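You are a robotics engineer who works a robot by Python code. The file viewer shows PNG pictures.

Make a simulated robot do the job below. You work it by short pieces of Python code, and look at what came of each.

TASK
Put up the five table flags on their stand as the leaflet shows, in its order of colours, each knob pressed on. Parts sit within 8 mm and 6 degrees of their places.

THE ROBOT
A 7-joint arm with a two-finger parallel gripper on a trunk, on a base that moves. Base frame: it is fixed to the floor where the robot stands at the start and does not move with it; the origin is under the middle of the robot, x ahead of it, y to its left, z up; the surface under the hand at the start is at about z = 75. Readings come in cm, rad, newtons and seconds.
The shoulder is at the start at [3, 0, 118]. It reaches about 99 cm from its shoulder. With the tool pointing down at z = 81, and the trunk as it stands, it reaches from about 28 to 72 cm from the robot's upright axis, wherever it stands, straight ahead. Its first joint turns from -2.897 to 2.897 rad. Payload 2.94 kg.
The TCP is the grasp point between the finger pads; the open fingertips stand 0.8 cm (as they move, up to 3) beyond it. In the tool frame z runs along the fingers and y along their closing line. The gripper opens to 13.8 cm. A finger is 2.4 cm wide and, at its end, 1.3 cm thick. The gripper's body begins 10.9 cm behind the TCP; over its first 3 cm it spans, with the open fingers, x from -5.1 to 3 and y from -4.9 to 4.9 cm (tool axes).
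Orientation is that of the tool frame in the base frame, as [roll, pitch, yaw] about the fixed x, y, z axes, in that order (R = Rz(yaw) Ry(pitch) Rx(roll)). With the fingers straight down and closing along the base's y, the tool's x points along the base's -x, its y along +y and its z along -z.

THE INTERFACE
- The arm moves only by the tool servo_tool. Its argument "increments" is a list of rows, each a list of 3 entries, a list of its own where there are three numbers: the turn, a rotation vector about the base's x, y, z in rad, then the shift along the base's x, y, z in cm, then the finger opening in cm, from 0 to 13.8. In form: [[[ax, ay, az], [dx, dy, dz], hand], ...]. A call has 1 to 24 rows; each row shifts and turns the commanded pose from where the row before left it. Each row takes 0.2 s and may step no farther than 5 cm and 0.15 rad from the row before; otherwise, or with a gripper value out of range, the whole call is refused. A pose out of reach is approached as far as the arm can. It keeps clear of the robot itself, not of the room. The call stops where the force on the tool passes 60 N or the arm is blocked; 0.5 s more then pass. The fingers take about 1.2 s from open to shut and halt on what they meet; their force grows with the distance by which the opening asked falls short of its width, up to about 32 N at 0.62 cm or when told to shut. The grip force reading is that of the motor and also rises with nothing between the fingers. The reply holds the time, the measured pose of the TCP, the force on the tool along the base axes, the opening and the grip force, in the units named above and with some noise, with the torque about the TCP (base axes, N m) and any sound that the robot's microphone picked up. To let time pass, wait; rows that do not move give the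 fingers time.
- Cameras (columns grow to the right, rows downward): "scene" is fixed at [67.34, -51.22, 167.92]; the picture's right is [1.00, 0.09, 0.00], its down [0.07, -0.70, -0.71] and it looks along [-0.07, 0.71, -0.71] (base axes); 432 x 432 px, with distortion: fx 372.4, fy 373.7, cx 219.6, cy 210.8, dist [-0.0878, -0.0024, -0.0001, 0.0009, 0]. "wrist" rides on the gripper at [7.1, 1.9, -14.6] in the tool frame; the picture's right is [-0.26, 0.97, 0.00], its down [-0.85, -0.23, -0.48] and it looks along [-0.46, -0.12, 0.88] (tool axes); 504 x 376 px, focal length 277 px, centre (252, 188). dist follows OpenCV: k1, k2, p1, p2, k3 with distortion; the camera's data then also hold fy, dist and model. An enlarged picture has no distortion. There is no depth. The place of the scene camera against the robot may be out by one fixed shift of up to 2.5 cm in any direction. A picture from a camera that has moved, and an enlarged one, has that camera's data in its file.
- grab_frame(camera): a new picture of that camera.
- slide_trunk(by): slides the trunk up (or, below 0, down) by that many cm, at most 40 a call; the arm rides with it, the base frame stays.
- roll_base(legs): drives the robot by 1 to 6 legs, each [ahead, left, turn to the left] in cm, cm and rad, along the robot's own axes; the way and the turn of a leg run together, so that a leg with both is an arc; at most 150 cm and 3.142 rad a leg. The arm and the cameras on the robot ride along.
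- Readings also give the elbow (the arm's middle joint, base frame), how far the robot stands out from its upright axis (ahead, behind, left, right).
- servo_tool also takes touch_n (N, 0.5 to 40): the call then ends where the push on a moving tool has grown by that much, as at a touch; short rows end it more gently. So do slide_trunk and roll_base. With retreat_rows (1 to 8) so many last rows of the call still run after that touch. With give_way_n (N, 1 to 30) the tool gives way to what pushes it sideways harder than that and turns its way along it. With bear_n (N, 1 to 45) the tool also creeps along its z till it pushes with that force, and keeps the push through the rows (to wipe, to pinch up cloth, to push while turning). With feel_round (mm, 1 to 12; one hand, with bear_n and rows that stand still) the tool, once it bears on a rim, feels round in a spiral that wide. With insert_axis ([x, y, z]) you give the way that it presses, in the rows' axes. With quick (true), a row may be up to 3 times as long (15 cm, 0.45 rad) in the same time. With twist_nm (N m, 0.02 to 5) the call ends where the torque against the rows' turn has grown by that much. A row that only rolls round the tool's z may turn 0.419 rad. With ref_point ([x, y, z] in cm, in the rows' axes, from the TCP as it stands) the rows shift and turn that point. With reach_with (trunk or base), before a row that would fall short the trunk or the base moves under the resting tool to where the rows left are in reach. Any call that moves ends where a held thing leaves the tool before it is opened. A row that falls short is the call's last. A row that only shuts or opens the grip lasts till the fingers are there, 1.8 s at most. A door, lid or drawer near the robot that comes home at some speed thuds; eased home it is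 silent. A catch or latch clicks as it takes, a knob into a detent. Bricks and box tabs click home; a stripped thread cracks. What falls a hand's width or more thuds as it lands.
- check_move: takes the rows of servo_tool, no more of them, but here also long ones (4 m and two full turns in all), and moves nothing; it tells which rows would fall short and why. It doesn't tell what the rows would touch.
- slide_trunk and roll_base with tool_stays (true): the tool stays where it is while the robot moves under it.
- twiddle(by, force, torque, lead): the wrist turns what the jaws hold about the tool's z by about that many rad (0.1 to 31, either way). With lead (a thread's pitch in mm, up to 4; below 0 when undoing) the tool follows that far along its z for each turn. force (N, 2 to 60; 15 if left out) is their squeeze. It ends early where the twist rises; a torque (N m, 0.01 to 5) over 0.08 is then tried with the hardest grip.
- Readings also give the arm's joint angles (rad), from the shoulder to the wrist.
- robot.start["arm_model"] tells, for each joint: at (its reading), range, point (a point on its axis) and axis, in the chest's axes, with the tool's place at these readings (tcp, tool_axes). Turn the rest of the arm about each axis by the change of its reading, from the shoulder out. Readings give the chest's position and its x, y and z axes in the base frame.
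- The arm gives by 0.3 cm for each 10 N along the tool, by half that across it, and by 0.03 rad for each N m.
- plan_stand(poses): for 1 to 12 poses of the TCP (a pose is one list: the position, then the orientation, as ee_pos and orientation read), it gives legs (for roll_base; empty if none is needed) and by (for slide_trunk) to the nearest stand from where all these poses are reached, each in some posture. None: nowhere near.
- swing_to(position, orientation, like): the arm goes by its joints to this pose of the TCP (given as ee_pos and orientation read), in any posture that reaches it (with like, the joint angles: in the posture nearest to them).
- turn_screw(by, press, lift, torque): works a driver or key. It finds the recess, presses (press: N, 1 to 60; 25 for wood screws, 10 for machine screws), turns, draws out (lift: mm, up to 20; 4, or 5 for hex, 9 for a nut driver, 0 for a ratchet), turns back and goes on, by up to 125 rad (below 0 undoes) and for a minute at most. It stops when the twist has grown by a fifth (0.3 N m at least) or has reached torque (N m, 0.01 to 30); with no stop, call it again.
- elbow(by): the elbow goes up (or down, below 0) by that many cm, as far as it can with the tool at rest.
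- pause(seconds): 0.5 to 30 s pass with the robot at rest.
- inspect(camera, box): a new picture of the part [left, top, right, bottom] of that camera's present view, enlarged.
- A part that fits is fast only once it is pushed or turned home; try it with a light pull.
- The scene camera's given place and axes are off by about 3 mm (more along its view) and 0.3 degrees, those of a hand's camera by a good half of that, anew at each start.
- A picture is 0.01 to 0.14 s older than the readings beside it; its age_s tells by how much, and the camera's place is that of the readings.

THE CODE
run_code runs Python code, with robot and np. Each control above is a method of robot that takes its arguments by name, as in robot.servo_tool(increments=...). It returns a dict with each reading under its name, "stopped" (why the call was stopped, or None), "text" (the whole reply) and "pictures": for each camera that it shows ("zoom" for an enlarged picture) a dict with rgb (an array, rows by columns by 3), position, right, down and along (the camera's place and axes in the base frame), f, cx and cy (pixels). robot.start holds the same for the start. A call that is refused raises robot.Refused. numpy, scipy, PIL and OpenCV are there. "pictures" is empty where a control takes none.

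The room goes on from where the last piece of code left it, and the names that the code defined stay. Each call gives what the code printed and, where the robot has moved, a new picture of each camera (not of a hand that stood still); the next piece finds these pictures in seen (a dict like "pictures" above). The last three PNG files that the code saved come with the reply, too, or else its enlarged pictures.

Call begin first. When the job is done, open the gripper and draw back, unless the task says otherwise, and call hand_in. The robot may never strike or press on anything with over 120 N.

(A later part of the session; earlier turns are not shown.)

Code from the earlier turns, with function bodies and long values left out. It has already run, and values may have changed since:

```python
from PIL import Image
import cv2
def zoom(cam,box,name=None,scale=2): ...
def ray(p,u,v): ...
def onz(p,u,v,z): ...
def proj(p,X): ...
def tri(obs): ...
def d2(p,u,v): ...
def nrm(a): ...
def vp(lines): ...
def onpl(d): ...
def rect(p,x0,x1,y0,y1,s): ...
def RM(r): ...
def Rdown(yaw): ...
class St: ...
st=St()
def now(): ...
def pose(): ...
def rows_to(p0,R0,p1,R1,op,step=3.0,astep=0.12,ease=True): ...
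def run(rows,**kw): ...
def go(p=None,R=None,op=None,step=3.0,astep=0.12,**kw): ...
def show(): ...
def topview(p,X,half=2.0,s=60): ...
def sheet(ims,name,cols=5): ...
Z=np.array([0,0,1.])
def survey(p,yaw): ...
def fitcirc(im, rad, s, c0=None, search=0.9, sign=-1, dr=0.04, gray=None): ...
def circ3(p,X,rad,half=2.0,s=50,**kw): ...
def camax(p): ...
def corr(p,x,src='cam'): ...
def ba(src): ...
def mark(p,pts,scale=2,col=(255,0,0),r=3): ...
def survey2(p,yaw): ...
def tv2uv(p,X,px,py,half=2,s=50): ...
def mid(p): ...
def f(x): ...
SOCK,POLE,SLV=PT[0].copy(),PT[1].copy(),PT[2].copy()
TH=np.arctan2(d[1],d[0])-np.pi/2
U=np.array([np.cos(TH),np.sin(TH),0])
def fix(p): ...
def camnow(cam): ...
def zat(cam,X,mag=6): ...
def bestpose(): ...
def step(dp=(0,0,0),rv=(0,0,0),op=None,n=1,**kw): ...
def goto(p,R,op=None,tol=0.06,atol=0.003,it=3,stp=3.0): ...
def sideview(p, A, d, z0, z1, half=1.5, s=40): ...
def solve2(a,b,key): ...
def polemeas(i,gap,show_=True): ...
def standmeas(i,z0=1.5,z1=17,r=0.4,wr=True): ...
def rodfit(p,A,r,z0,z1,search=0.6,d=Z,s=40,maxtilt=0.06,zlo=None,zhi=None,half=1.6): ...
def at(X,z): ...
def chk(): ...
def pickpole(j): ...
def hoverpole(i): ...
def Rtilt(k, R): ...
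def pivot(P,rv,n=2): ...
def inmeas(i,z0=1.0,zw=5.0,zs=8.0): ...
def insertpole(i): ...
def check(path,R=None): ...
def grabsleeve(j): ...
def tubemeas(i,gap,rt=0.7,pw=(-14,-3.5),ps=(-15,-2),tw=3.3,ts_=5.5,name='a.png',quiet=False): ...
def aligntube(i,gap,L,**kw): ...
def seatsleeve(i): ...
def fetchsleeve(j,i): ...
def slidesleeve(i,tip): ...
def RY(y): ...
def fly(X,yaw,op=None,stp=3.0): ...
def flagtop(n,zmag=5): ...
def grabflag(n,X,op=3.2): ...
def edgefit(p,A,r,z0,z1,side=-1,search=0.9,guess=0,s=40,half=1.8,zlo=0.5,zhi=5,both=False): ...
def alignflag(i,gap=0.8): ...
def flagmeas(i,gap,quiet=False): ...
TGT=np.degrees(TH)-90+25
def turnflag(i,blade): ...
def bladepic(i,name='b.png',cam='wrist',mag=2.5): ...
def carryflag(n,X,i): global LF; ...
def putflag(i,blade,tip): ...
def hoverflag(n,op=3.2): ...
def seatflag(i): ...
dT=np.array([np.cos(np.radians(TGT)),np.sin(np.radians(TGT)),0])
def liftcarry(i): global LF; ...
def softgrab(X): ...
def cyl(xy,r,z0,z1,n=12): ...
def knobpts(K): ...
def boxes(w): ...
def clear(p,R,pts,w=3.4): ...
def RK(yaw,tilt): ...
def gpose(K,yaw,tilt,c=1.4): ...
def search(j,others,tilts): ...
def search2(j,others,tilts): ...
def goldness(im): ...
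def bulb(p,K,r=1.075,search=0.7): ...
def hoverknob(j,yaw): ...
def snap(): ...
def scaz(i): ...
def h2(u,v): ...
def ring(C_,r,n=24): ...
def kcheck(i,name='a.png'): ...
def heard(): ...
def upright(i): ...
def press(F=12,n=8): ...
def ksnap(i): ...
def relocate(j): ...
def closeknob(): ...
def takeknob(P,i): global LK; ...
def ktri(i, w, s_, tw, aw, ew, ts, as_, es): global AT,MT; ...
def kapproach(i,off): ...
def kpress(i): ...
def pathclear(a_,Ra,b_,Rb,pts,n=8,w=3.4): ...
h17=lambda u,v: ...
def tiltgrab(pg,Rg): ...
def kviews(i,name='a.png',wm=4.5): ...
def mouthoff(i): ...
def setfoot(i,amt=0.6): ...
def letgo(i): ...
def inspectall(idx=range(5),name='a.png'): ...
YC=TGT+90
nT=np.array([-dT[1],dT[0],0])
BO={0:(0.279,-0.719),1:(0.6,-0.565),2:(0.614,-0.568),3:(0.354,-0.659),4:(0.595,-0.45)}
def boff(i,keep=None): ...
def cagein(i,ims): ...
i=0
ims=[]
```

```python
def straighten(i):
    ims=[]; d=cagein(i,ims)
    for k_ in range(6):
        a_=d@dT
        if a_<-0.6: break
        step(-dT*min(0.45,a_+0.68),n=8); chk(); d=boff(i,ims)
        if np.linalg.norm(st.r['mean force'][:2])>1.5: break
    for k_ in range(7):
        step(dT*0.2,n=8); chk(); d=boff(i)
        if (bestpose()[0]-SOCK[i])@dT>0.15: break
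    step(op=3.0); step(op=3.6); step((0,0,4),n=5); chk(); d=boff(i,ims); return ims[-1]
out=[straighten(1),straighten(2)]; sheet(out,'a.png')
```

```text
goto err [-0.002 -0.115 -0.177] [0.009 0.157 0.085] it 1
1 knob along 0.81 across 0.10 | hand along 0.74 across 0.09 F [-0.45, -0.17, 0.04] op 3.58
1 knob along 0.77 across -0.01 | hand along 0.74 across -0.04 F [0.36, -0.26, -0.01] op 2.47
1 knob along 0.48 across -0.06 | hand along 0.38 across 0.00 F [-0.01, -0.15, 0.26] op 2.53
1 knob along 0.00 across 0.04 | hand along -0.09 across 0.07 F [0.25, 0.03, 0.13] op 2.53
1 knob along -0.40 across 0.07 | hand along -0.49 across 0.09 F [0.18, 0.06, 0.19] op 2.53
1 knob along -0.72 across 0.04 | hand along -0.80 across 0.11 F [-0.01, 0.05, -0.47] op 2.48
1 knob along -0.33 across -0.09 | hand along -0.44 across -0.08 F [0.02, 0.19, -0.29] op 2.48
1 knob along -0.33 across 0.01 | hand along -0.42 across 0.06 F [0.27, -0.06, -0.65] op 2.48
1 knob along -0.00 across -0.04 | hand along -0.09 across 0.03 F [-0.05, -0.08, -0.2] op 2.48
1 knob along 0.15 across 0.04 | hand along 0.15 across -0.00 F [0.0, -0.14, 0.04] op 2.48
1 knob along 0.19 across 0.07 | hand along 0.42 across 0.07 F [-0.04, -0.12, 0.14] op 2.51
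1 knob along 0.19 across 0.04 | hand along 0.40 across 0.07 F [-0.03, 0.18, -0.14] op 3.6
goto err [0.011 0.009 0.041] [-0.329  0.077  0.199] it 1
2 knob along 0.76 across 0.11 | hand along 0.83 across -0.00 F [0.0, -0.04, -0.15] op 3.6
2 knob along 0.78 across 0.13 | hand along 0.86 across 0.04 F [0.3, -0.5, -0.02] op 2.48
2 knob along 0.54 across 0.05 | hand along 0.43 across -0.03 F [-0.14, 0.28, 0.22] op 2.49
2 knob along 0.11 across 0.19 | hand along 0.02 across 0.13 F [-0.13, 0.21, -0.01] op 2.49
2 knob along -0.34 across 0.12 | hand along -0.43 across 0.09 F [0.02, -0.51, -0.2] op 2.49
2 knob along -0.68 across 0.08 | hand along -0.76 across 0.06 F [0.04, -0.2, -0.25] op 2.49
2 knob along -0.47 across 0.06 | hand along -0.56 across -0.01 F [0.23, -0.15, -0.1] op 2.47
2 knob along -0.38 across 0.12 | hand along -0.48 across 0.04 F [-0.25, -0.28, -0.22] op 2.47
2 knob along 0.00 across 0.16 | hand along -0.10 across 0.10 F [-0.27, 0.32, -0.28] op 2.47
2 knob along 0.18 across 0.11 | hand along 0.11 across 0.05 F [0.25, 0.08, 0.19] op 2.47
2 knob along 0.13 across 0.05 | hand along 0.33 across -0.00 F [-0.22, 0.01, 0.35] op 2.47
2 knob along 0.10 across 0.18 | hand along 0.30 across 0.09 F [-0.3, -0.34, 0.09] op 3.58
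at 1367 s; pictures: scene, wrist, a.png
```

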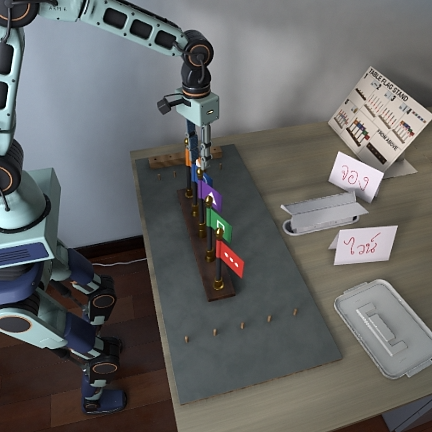

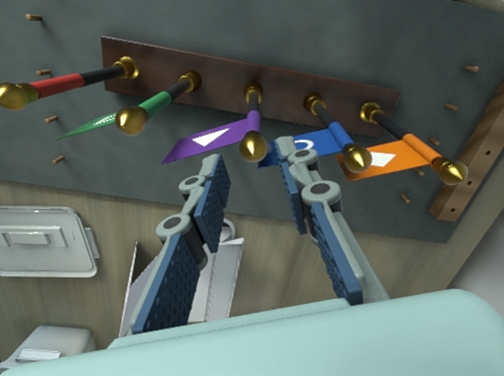

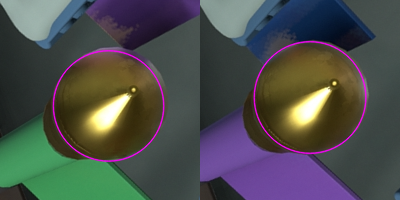

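```python
out=[straighten(3),straighten(4)]
fly(at(pose()[0],114),st.yaw); step(op=13.8)
ims=[];ims2=[];BL={}
for i in range(5):
    X=SOCK[i]+Z*19.95; fly(at(SOCK[i]+U*4.2,113),np.degrees(TH)+15); now()
    w=zat('wrist',X,6); P,R_,e,im=bulb(w,X,r=1.1,search=1.1); ims.append(im)
    Cn=SOCK[i]+Z*17.25+dT*4; w2=zat('wrist',Cn,2.2); im2=topview(w2,Cn,6,50).copy(); BL[i]=im2.copy()
    print(i,'bulb offset',(P-X)[:2],'|%.2f|'%np.linalg.norm(P-X))
    for a_,col in((0,(255,255,0)),(6,(255,255,255)),(-6,(255,255,255))):
        dd=np.array([np.cos(np.radians(TGT+a_)),np.sin(np.radians(TGT+a_)),0]); Q_=SOCK[i]+(P-X)+dd*9.15-Cn
        cv2.circle(im2,(int((Q_[0]+6)*50),int((6-Q_[1])*50)),3,col,1,cv2.LINE_AA)
    ims2.append(im2)
sheet(ims2,'b.png',3)
```

```text
goto err [ 0.059  0.008 -0.079] [ 0.086  0.013 -0.144] it 1
3 knob along 0.78 across -0.12 | hand along 0.68 across -0.16 F [-0.03, 0.03, 0.01] op 3.58
3 knob along 0.84 across -0.09 | hand along 0.69 across -0.22 F [0.16, 0.24, -0.09] op 2.52
3 knob along 0.30 across -0.17 | hand along 0.23 across -0.15 F [-0.16, -0.08, 0.27] op 2.52
3 knob along -0.12 across -0.02 | hand along -0.28 across -0.14 F [0.06, 0.0, -0.38] op 2.52
3 knob along -0.62 across -0.01 | hand along -0.67 across -0.01 F [0.15, -0.2, 0.04] op 2.52
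3 knob along -0.39 across -0.05 | hand along -0.47 across -0.10 F [-0.1, 0.12, -0.23] op 2.52
3 knob along -0.24 across -0.03 | hand along -0.31 across -0.07 F [0.19, -0.03, 0.11] op 2.52
3 knob along 0.16 across 0.11 | hand along -0.03 across -0.11 F [0.19, -0.11, 0.15] op 2.52
3 knob along 0.24 across -0.06 | hand along 0.20 across -0.23 F [-0.3, -0.05, -0.14] op 2.52
3 knob along 0.12 across -0.02 | hand along 0.20 across -0.08 F [-0.15, -0.17, 0.13] op 3.6
goto err [-0.078 -0.002 -0.03 ] [ 0.122  0.063 -0.115] it 1
4 knob along 0.82 across 0.17 | hand along 0.79 across 0.10 F [0.2, -0.21, -0.3] op 3.6
4 knob along 0.91 across 0.08 | hand along 0.84 across -0.07 F [-0.14, -0.06, 0.3] op 2.53
4 knob along 0.52 across 0.16 | hand along 0.37 across 0.06 F [-0.2, 0.38, -0.14] op 2.53
4 knob along 0.07 across 0.07 | hand along -0.07 across -0.00 F [-0.02, -0.18, 0.04] op 2.53
4 knob along -0.37 across 0.29 | hand along -0.52 across 0.14 F [0.33, 0.0, -0.11] op 2.53
4 knob along -0.73 across 0.18 | hand along -0.87 across 0.06 F [-0.09, -0.13, 0.03] op 2.53
4 knob along -0.53 across 0.21 | hand along -0.69 across 0.04 F [0.01, -0.13, -0.12] op 2.53
4 knob along -0.31 across 0.09 | hand along -0.40 across 0.05 F [0.01, -0.02, -0.27] op 2.53
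4 knob along -0.02 across 0.06 | hand along -0.12 across -0.04 F [-0.08, 0.06, 0.06] op 2.53
4 knob along 0.08 across 0.06 | hand along -0.06 across -0.06 F [-0.04, 0.02, -0.05] op 2.53
4 knob along 0.16 across 0.17 | hand along 0.25 across 0.01 F [0.04, 0.36, 0.05] op 2.53
4 knob along 0.13 across 0.06 | hand along 0.20 across 0.02 F [-0.02, 0.24, 0.04] op 3.61
0 bulb offset [ 0.511 -0.641] |0.82|
1 bulb offset [ 0.627 -0.645] |0.90|
2 bulb offset [ 0.385 -0.25 ] |0.46|
3 bulb offset [ 0.298 -0.317] |0.44|
4 bulb offset [0.209 0.019] |0.21|
at 1456 s; pictures: scene, wrist, b.png
```

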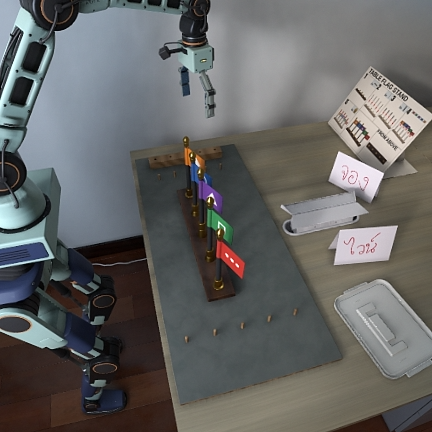

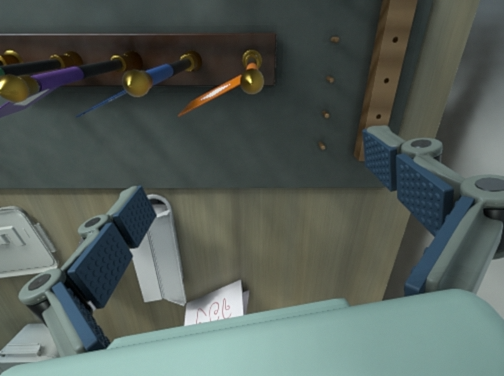

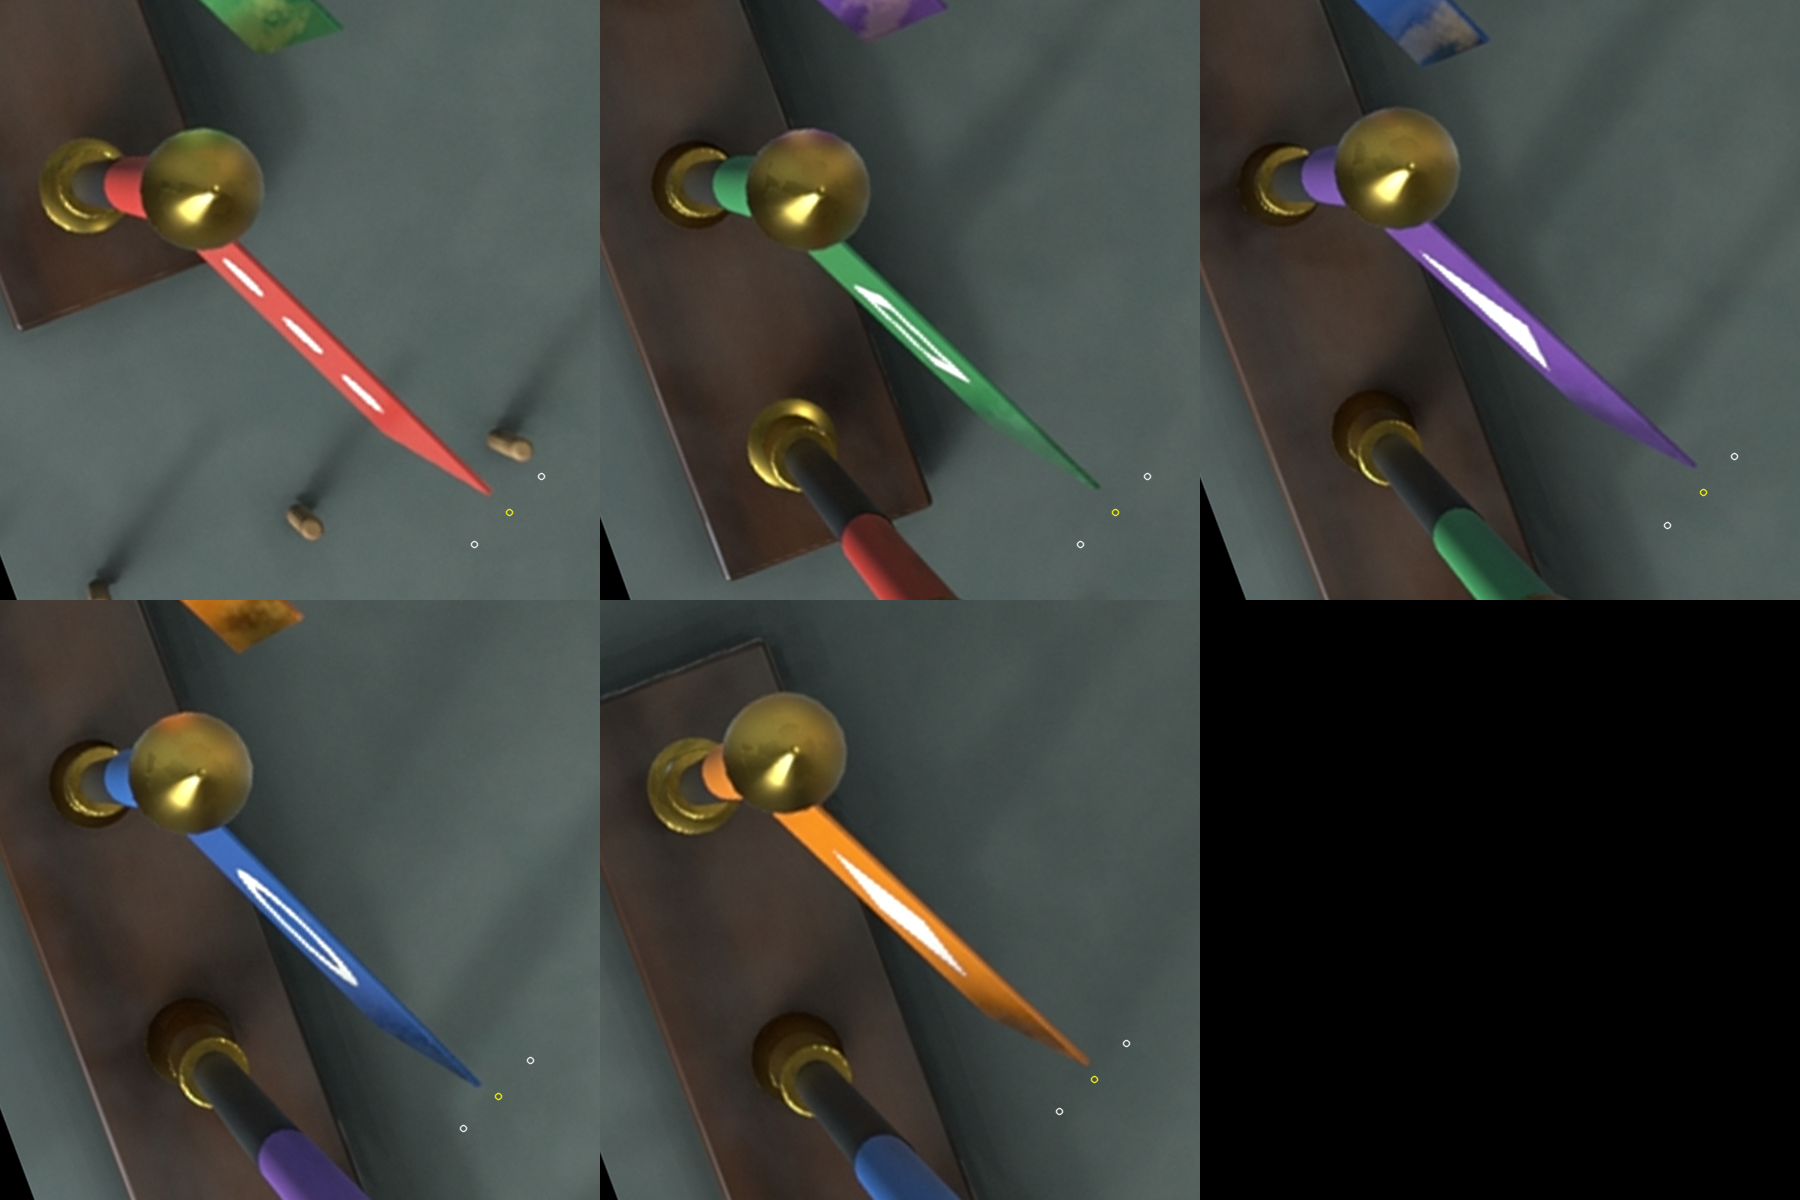

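```python
def nudge(i):
    fly(at(pose()[0],114),st.yaw); C_=SOCK[i]+dT*0.55; fly(at(C_,114),YC,op=3.6)
    goto(C_+Z*25.5,RY(YC),stp=2,it=2); chk(); d=boff(i)
    q=bestpose()[0]-SOCK[i]; a0=q@dT
    assert abs(d@dT-a0)<0.55 and abs(d@nT-q@nT)<0.6
    row=lambda v:[[0.,0.,0.],[float(x) for x in v],3.6]
    step((0,0,-3.75),n=5); chk()
    rows=[row(-dT*(a0+1.28)/6)]*6+[row(Z*0)]*1+[row(dT*0.12)]*8+[row(dT*0.2)]*2+[row(Z*1.0)]*4
    run(rows); chk(); heard(); return boff(i)
for i in range(5): nudge(i)
def survey5():
    fly(at(pose()[0],114),st.yaw); step(op=13.8); ims2=[]
    for i in range(5):
        X=SOCK[i]+Z*19.95; fly(at(SOCK[i]+U*4.2,113),np.degrees(TH)+15); now()
        w=zat('wrist',X,6); P,R_,e,im=bulb(w,X,r=1.1,search=1.1)
        Cn=SOCK[i]+Z*17.25+dT*4; w2=zat('wrist',Cn,2.2); im2=topview(w2,Cn,6,50).copy()
        print(i,'bulb offset',(P-X)[:2],'|%.2f|'%np.linalg.norm(P-X))
        for a_,col in((0,(255,255,0)),(6,(255,255,255)),(-6,(255,255,255))):
            dd=np.array([np.cos(np.radians(TGT+a_)),np.sin(np.radians(TGT+a_)),0]); Q_=SOCK[i]+(P-X)*0.88+dd*8.85-Cn
            cv2.circle(im2,(int((Q_[0]+6)*50),int((6-Q_[1])*50)),3,col,1,cv2.LINE_AA)
        ims2.append(im2)
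    sheet(ims2,'b.png',3)
survey5()
```

```text
goto err [ 0.018 -0.071  0.003] [ 0.242 -0.155  0.325] it 1
0 knob along 0.88 across -0.02 | hand along 0.49 across 0.04 F [0.21, -0.09, -0.14] op 3.63
0 knob along 0.14 across 0.00 | hand along 0.08 across 0.09 F [0.28, 0.07, -0.11] op 3.63
goto err [-0.018 -0.076  0.025] [ 0.099 -0.152  0.259] it 1
1 knob along 0.91 across 0.08 | hand along 0.51 across 0.07 F [0.13, -0.22, -0.07] op 3.63
1 knob along 0.26 across -0.01 | hand along 0.04 across -0.02 F [0.24, 0.26, 0.08] op 3.63
goto err [ 0.098 -0.036 -0.012] [-0.045 -0.023 -0.049] it 1
2 knob along 0.56 across 0.15 | hand along 0.46 across -0.04 F [0.38, 0.05, -0.2] op 3.63
2 knob along 0.33 across 0.16 | hand along 0.22 across -0.12 F [0.28, -0.38, -0.14] op 3.63
goto err [0.075 0.107 0.03 ] [0.016 0.025 0.05 ] it 1
3 knob along 0.47 across -0.11 | hand along 0.57 across -0.13 F [0.29, 0.08, 0.08] op 3.63
3 knob along 0.11 across -0.03 | hand along 0.12 across 0.02 F [-0.19, 0.3, -0.01] op 3.63
goto err [-0.005  0.079  0.067] [0.009 0.079 0.02 ] it 1
4 knob along 0.21 across 0.09 | hand along 0.61 across -0.05 F [-0.11, 0.29, 0.16] op 3.63
4 knob along 0.09 across 0.13 | hand along -0.01 across 0.00 F [-0.06, -0.21, 0.22] op 3.63
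0 bulb offset [ 0.189 -0.155] |0.24|
1 bulb offset [ 0.178 -0.166] |0.24|
2 bulb offset [ 0.325 -0.131] |0.35|
3 bulb offset [ 0.06  -0.095] |0.11|
4 bulb offset [0.156 0.008] |0.16|
at 1543 s; pictures: scene, wrist, b.png
```

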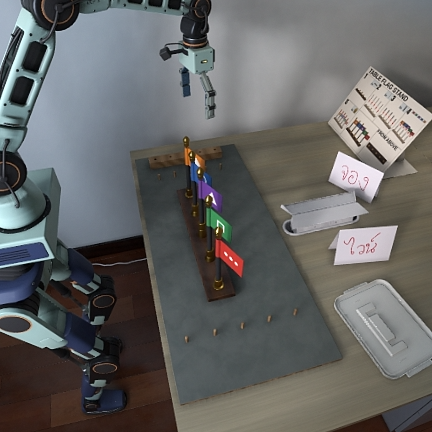

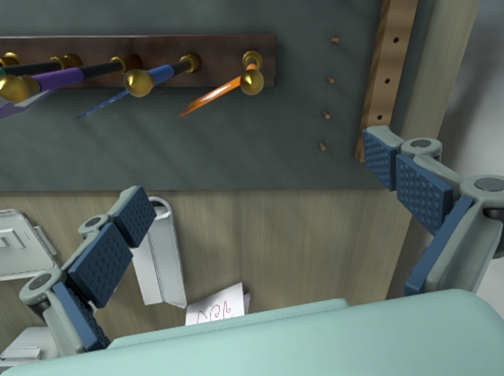

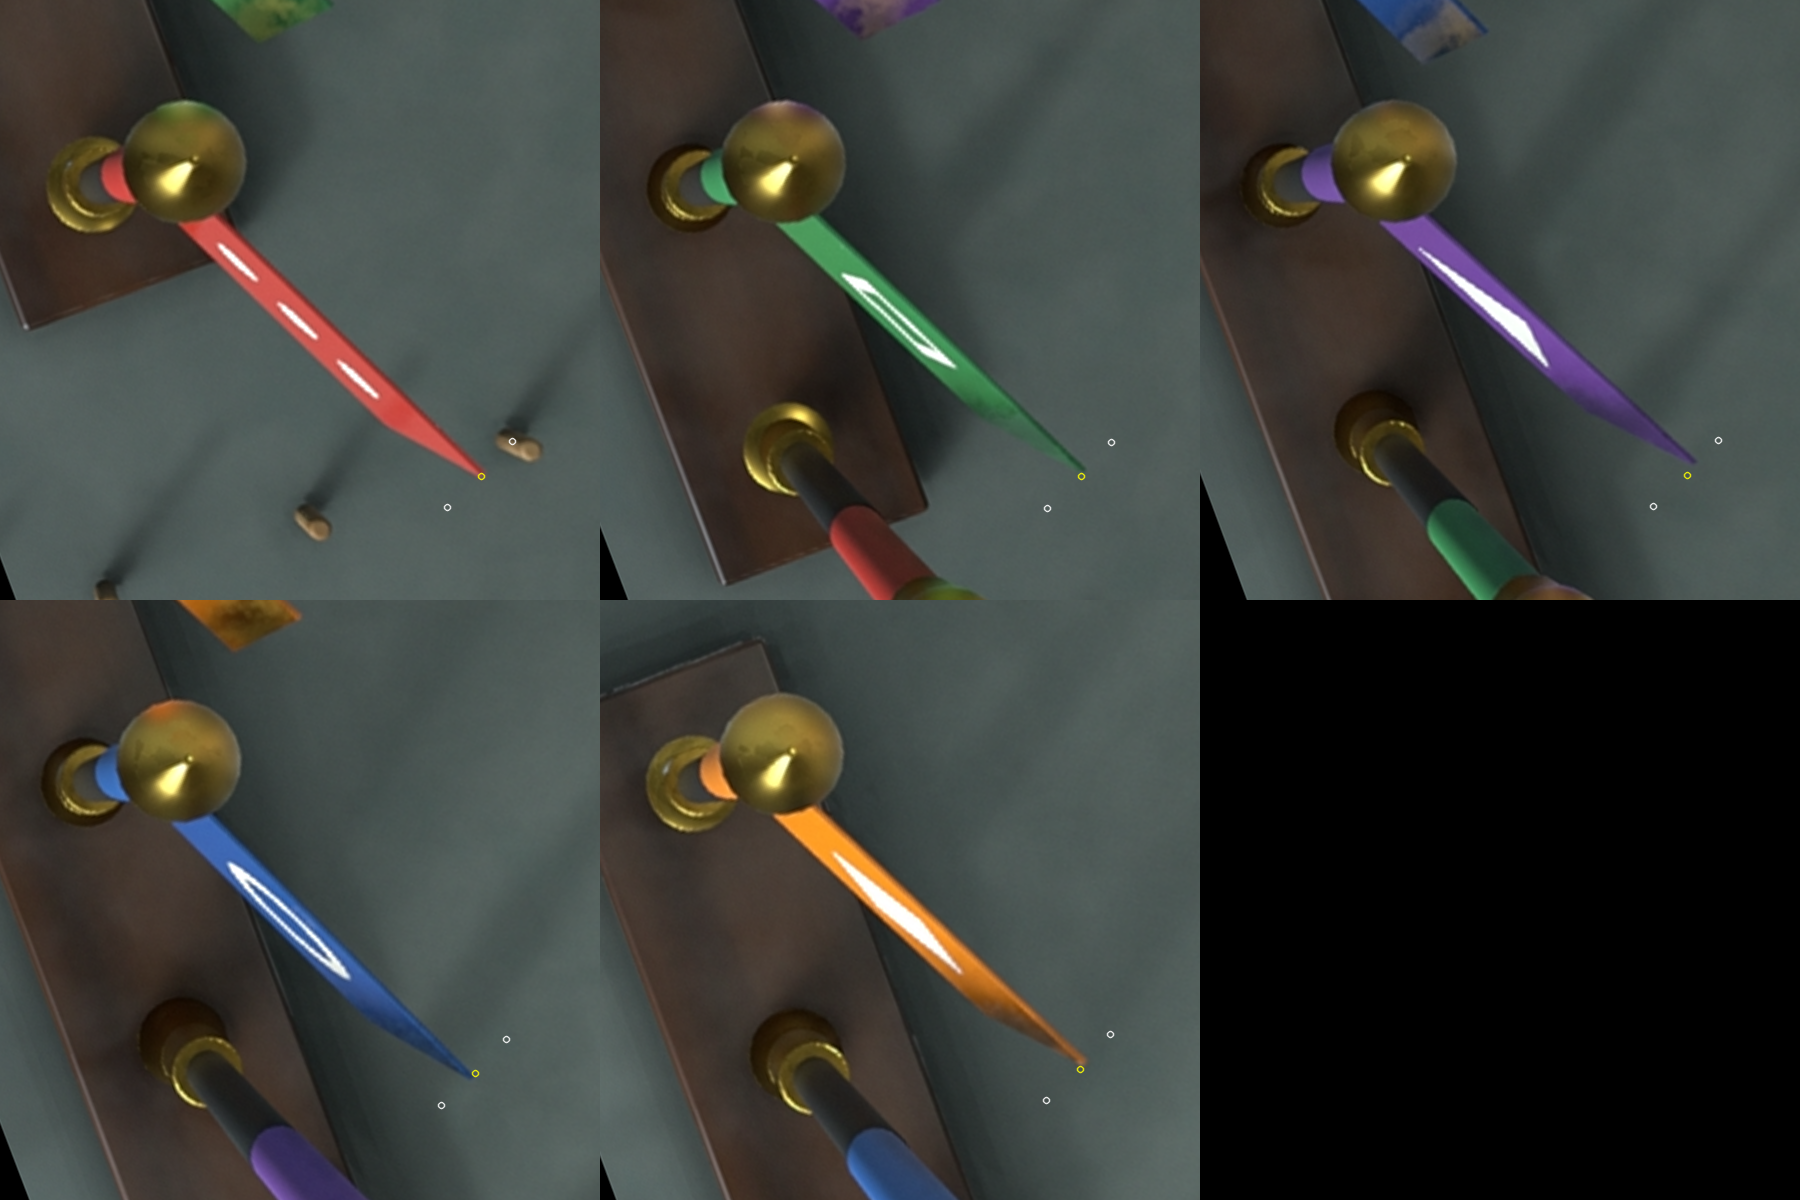

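```python
fly(at(pose()[0],118),st.yaw); fly(at(SOCK[2]-U*22,118),np.degrees(TH),op=13.8); now()
a0=zoom('scene',[165,125,265,305]); robot.pause(seconds=30); robot.pause(seconds=30); now(); a1=zoom('scene',[165,125,265,305]); show()
dif=np.clip(np.abs(a0['rgb'].astype(float)*a1['rgb'].mean()/a0['rgb'].mean()-a1['rgb'])*4,0,255).astype(np.uint8)
sheet([cv2.resize(x_,None,fx=2,fy=2,interpolation=cv2.INTER_CUBIC) for x_ in (a1['rgb'],dif)],'a.png')
w=zat('wrist',SOCK[2]+Z*10,1.6); Image.fromarray(cv2.resize(w['rgb'][::-1,::-1],None,fx=2,fy=2,interpolation=cv2.INTER_CUBIC)).save('b.png')
```

```text
t 1607.0 p [ 32.94  17.86 117.92] rpy° [-0.034  0.115 20.66 ] F [0.1, 0.2, 0.6] M [-0.01, 0.0, -0.03] op 13.75 ff 0.1 q [-0.25, -0.368, -0.073, 2.26, -0.03, 1.25, 0.169]
at 1607 s; pictures: scene, wrist, a.png, b.png
```

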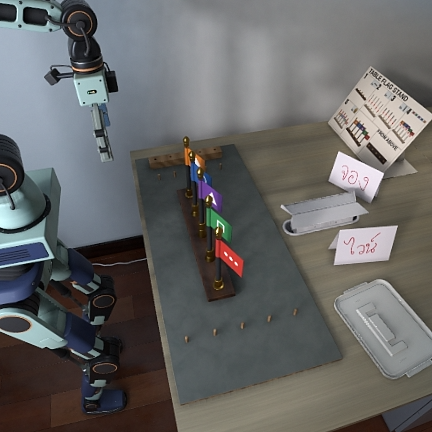

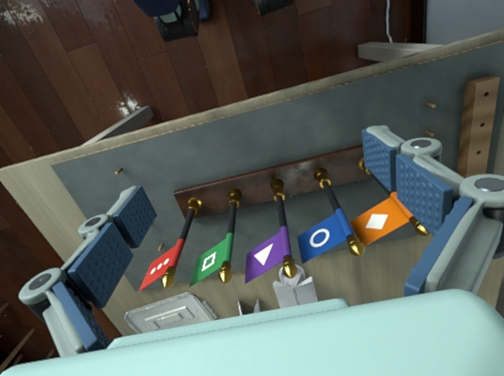

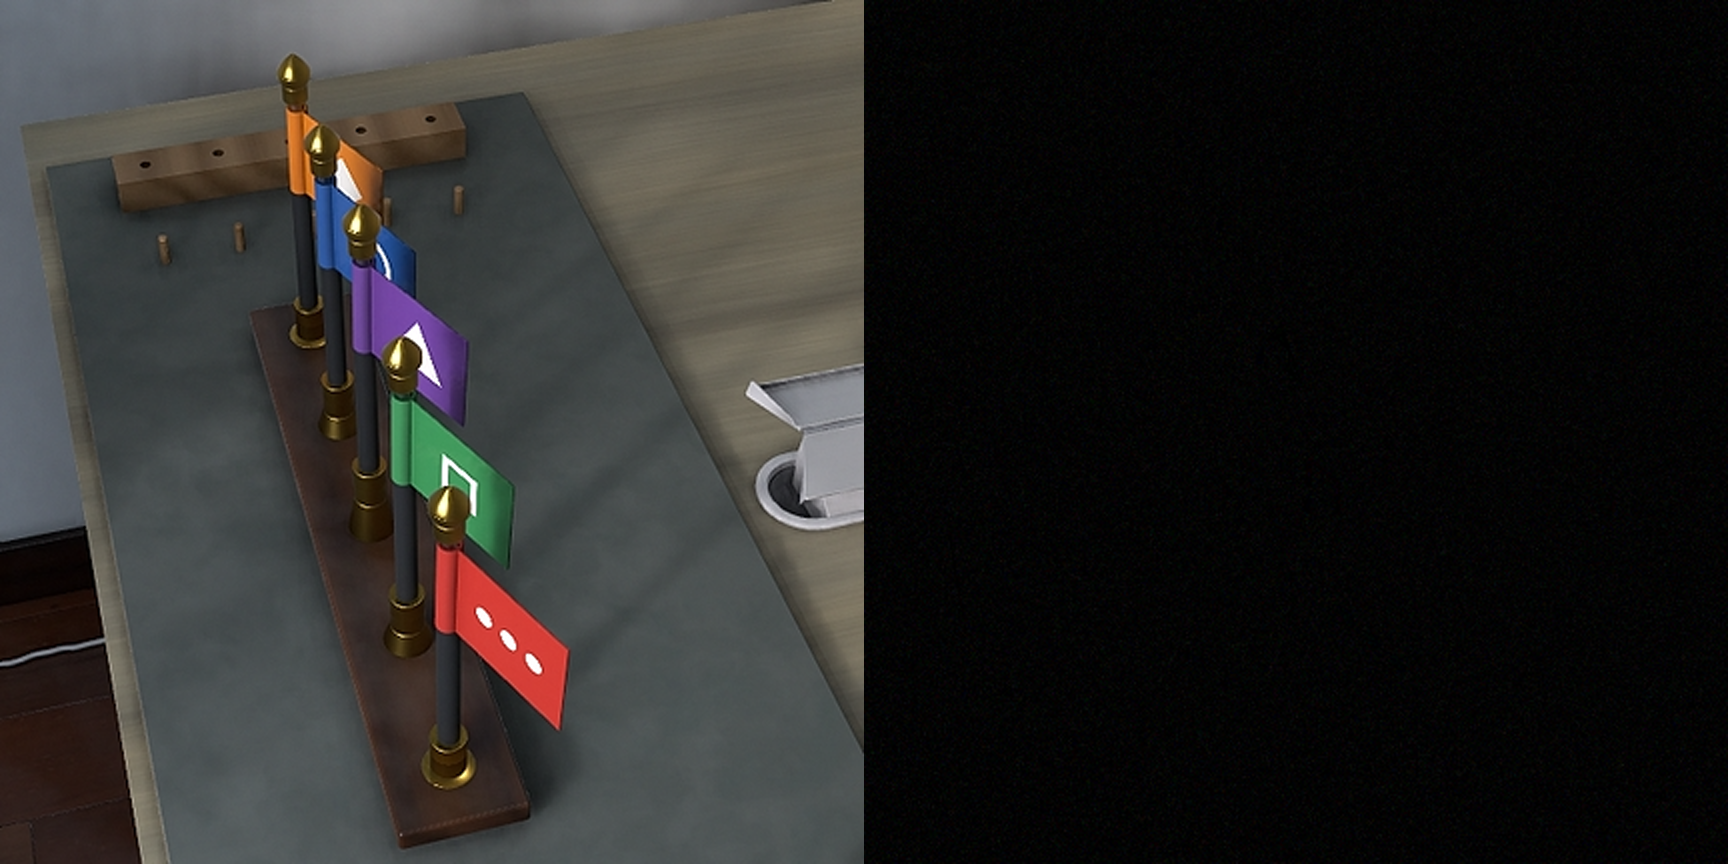

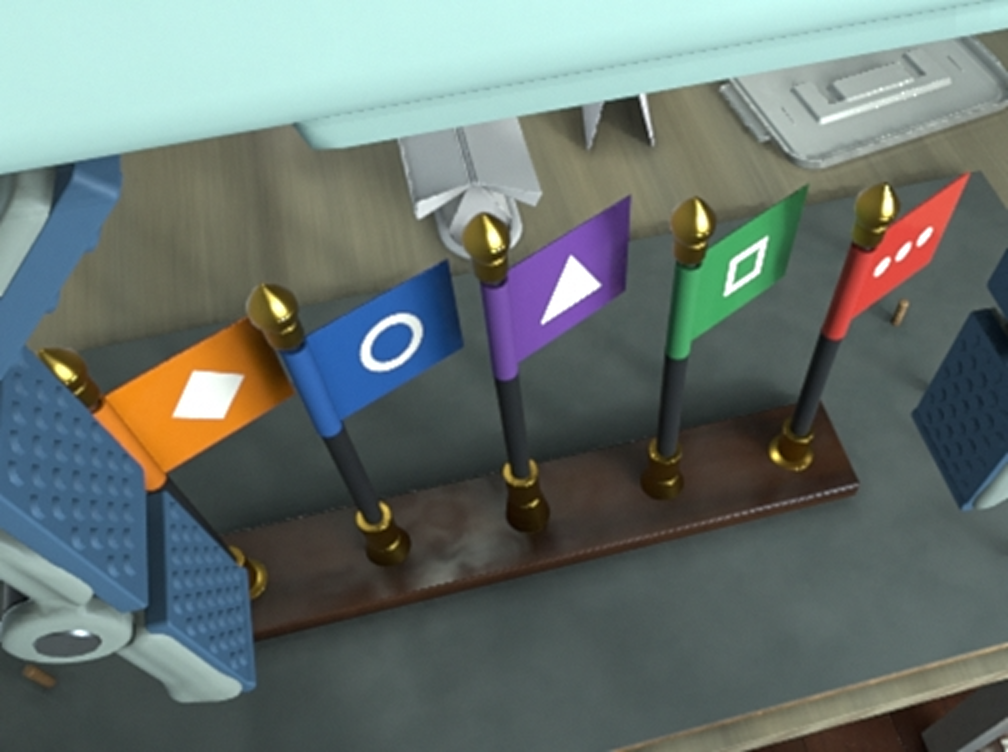

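Request:
hand_in()

```text
Handed in.
```

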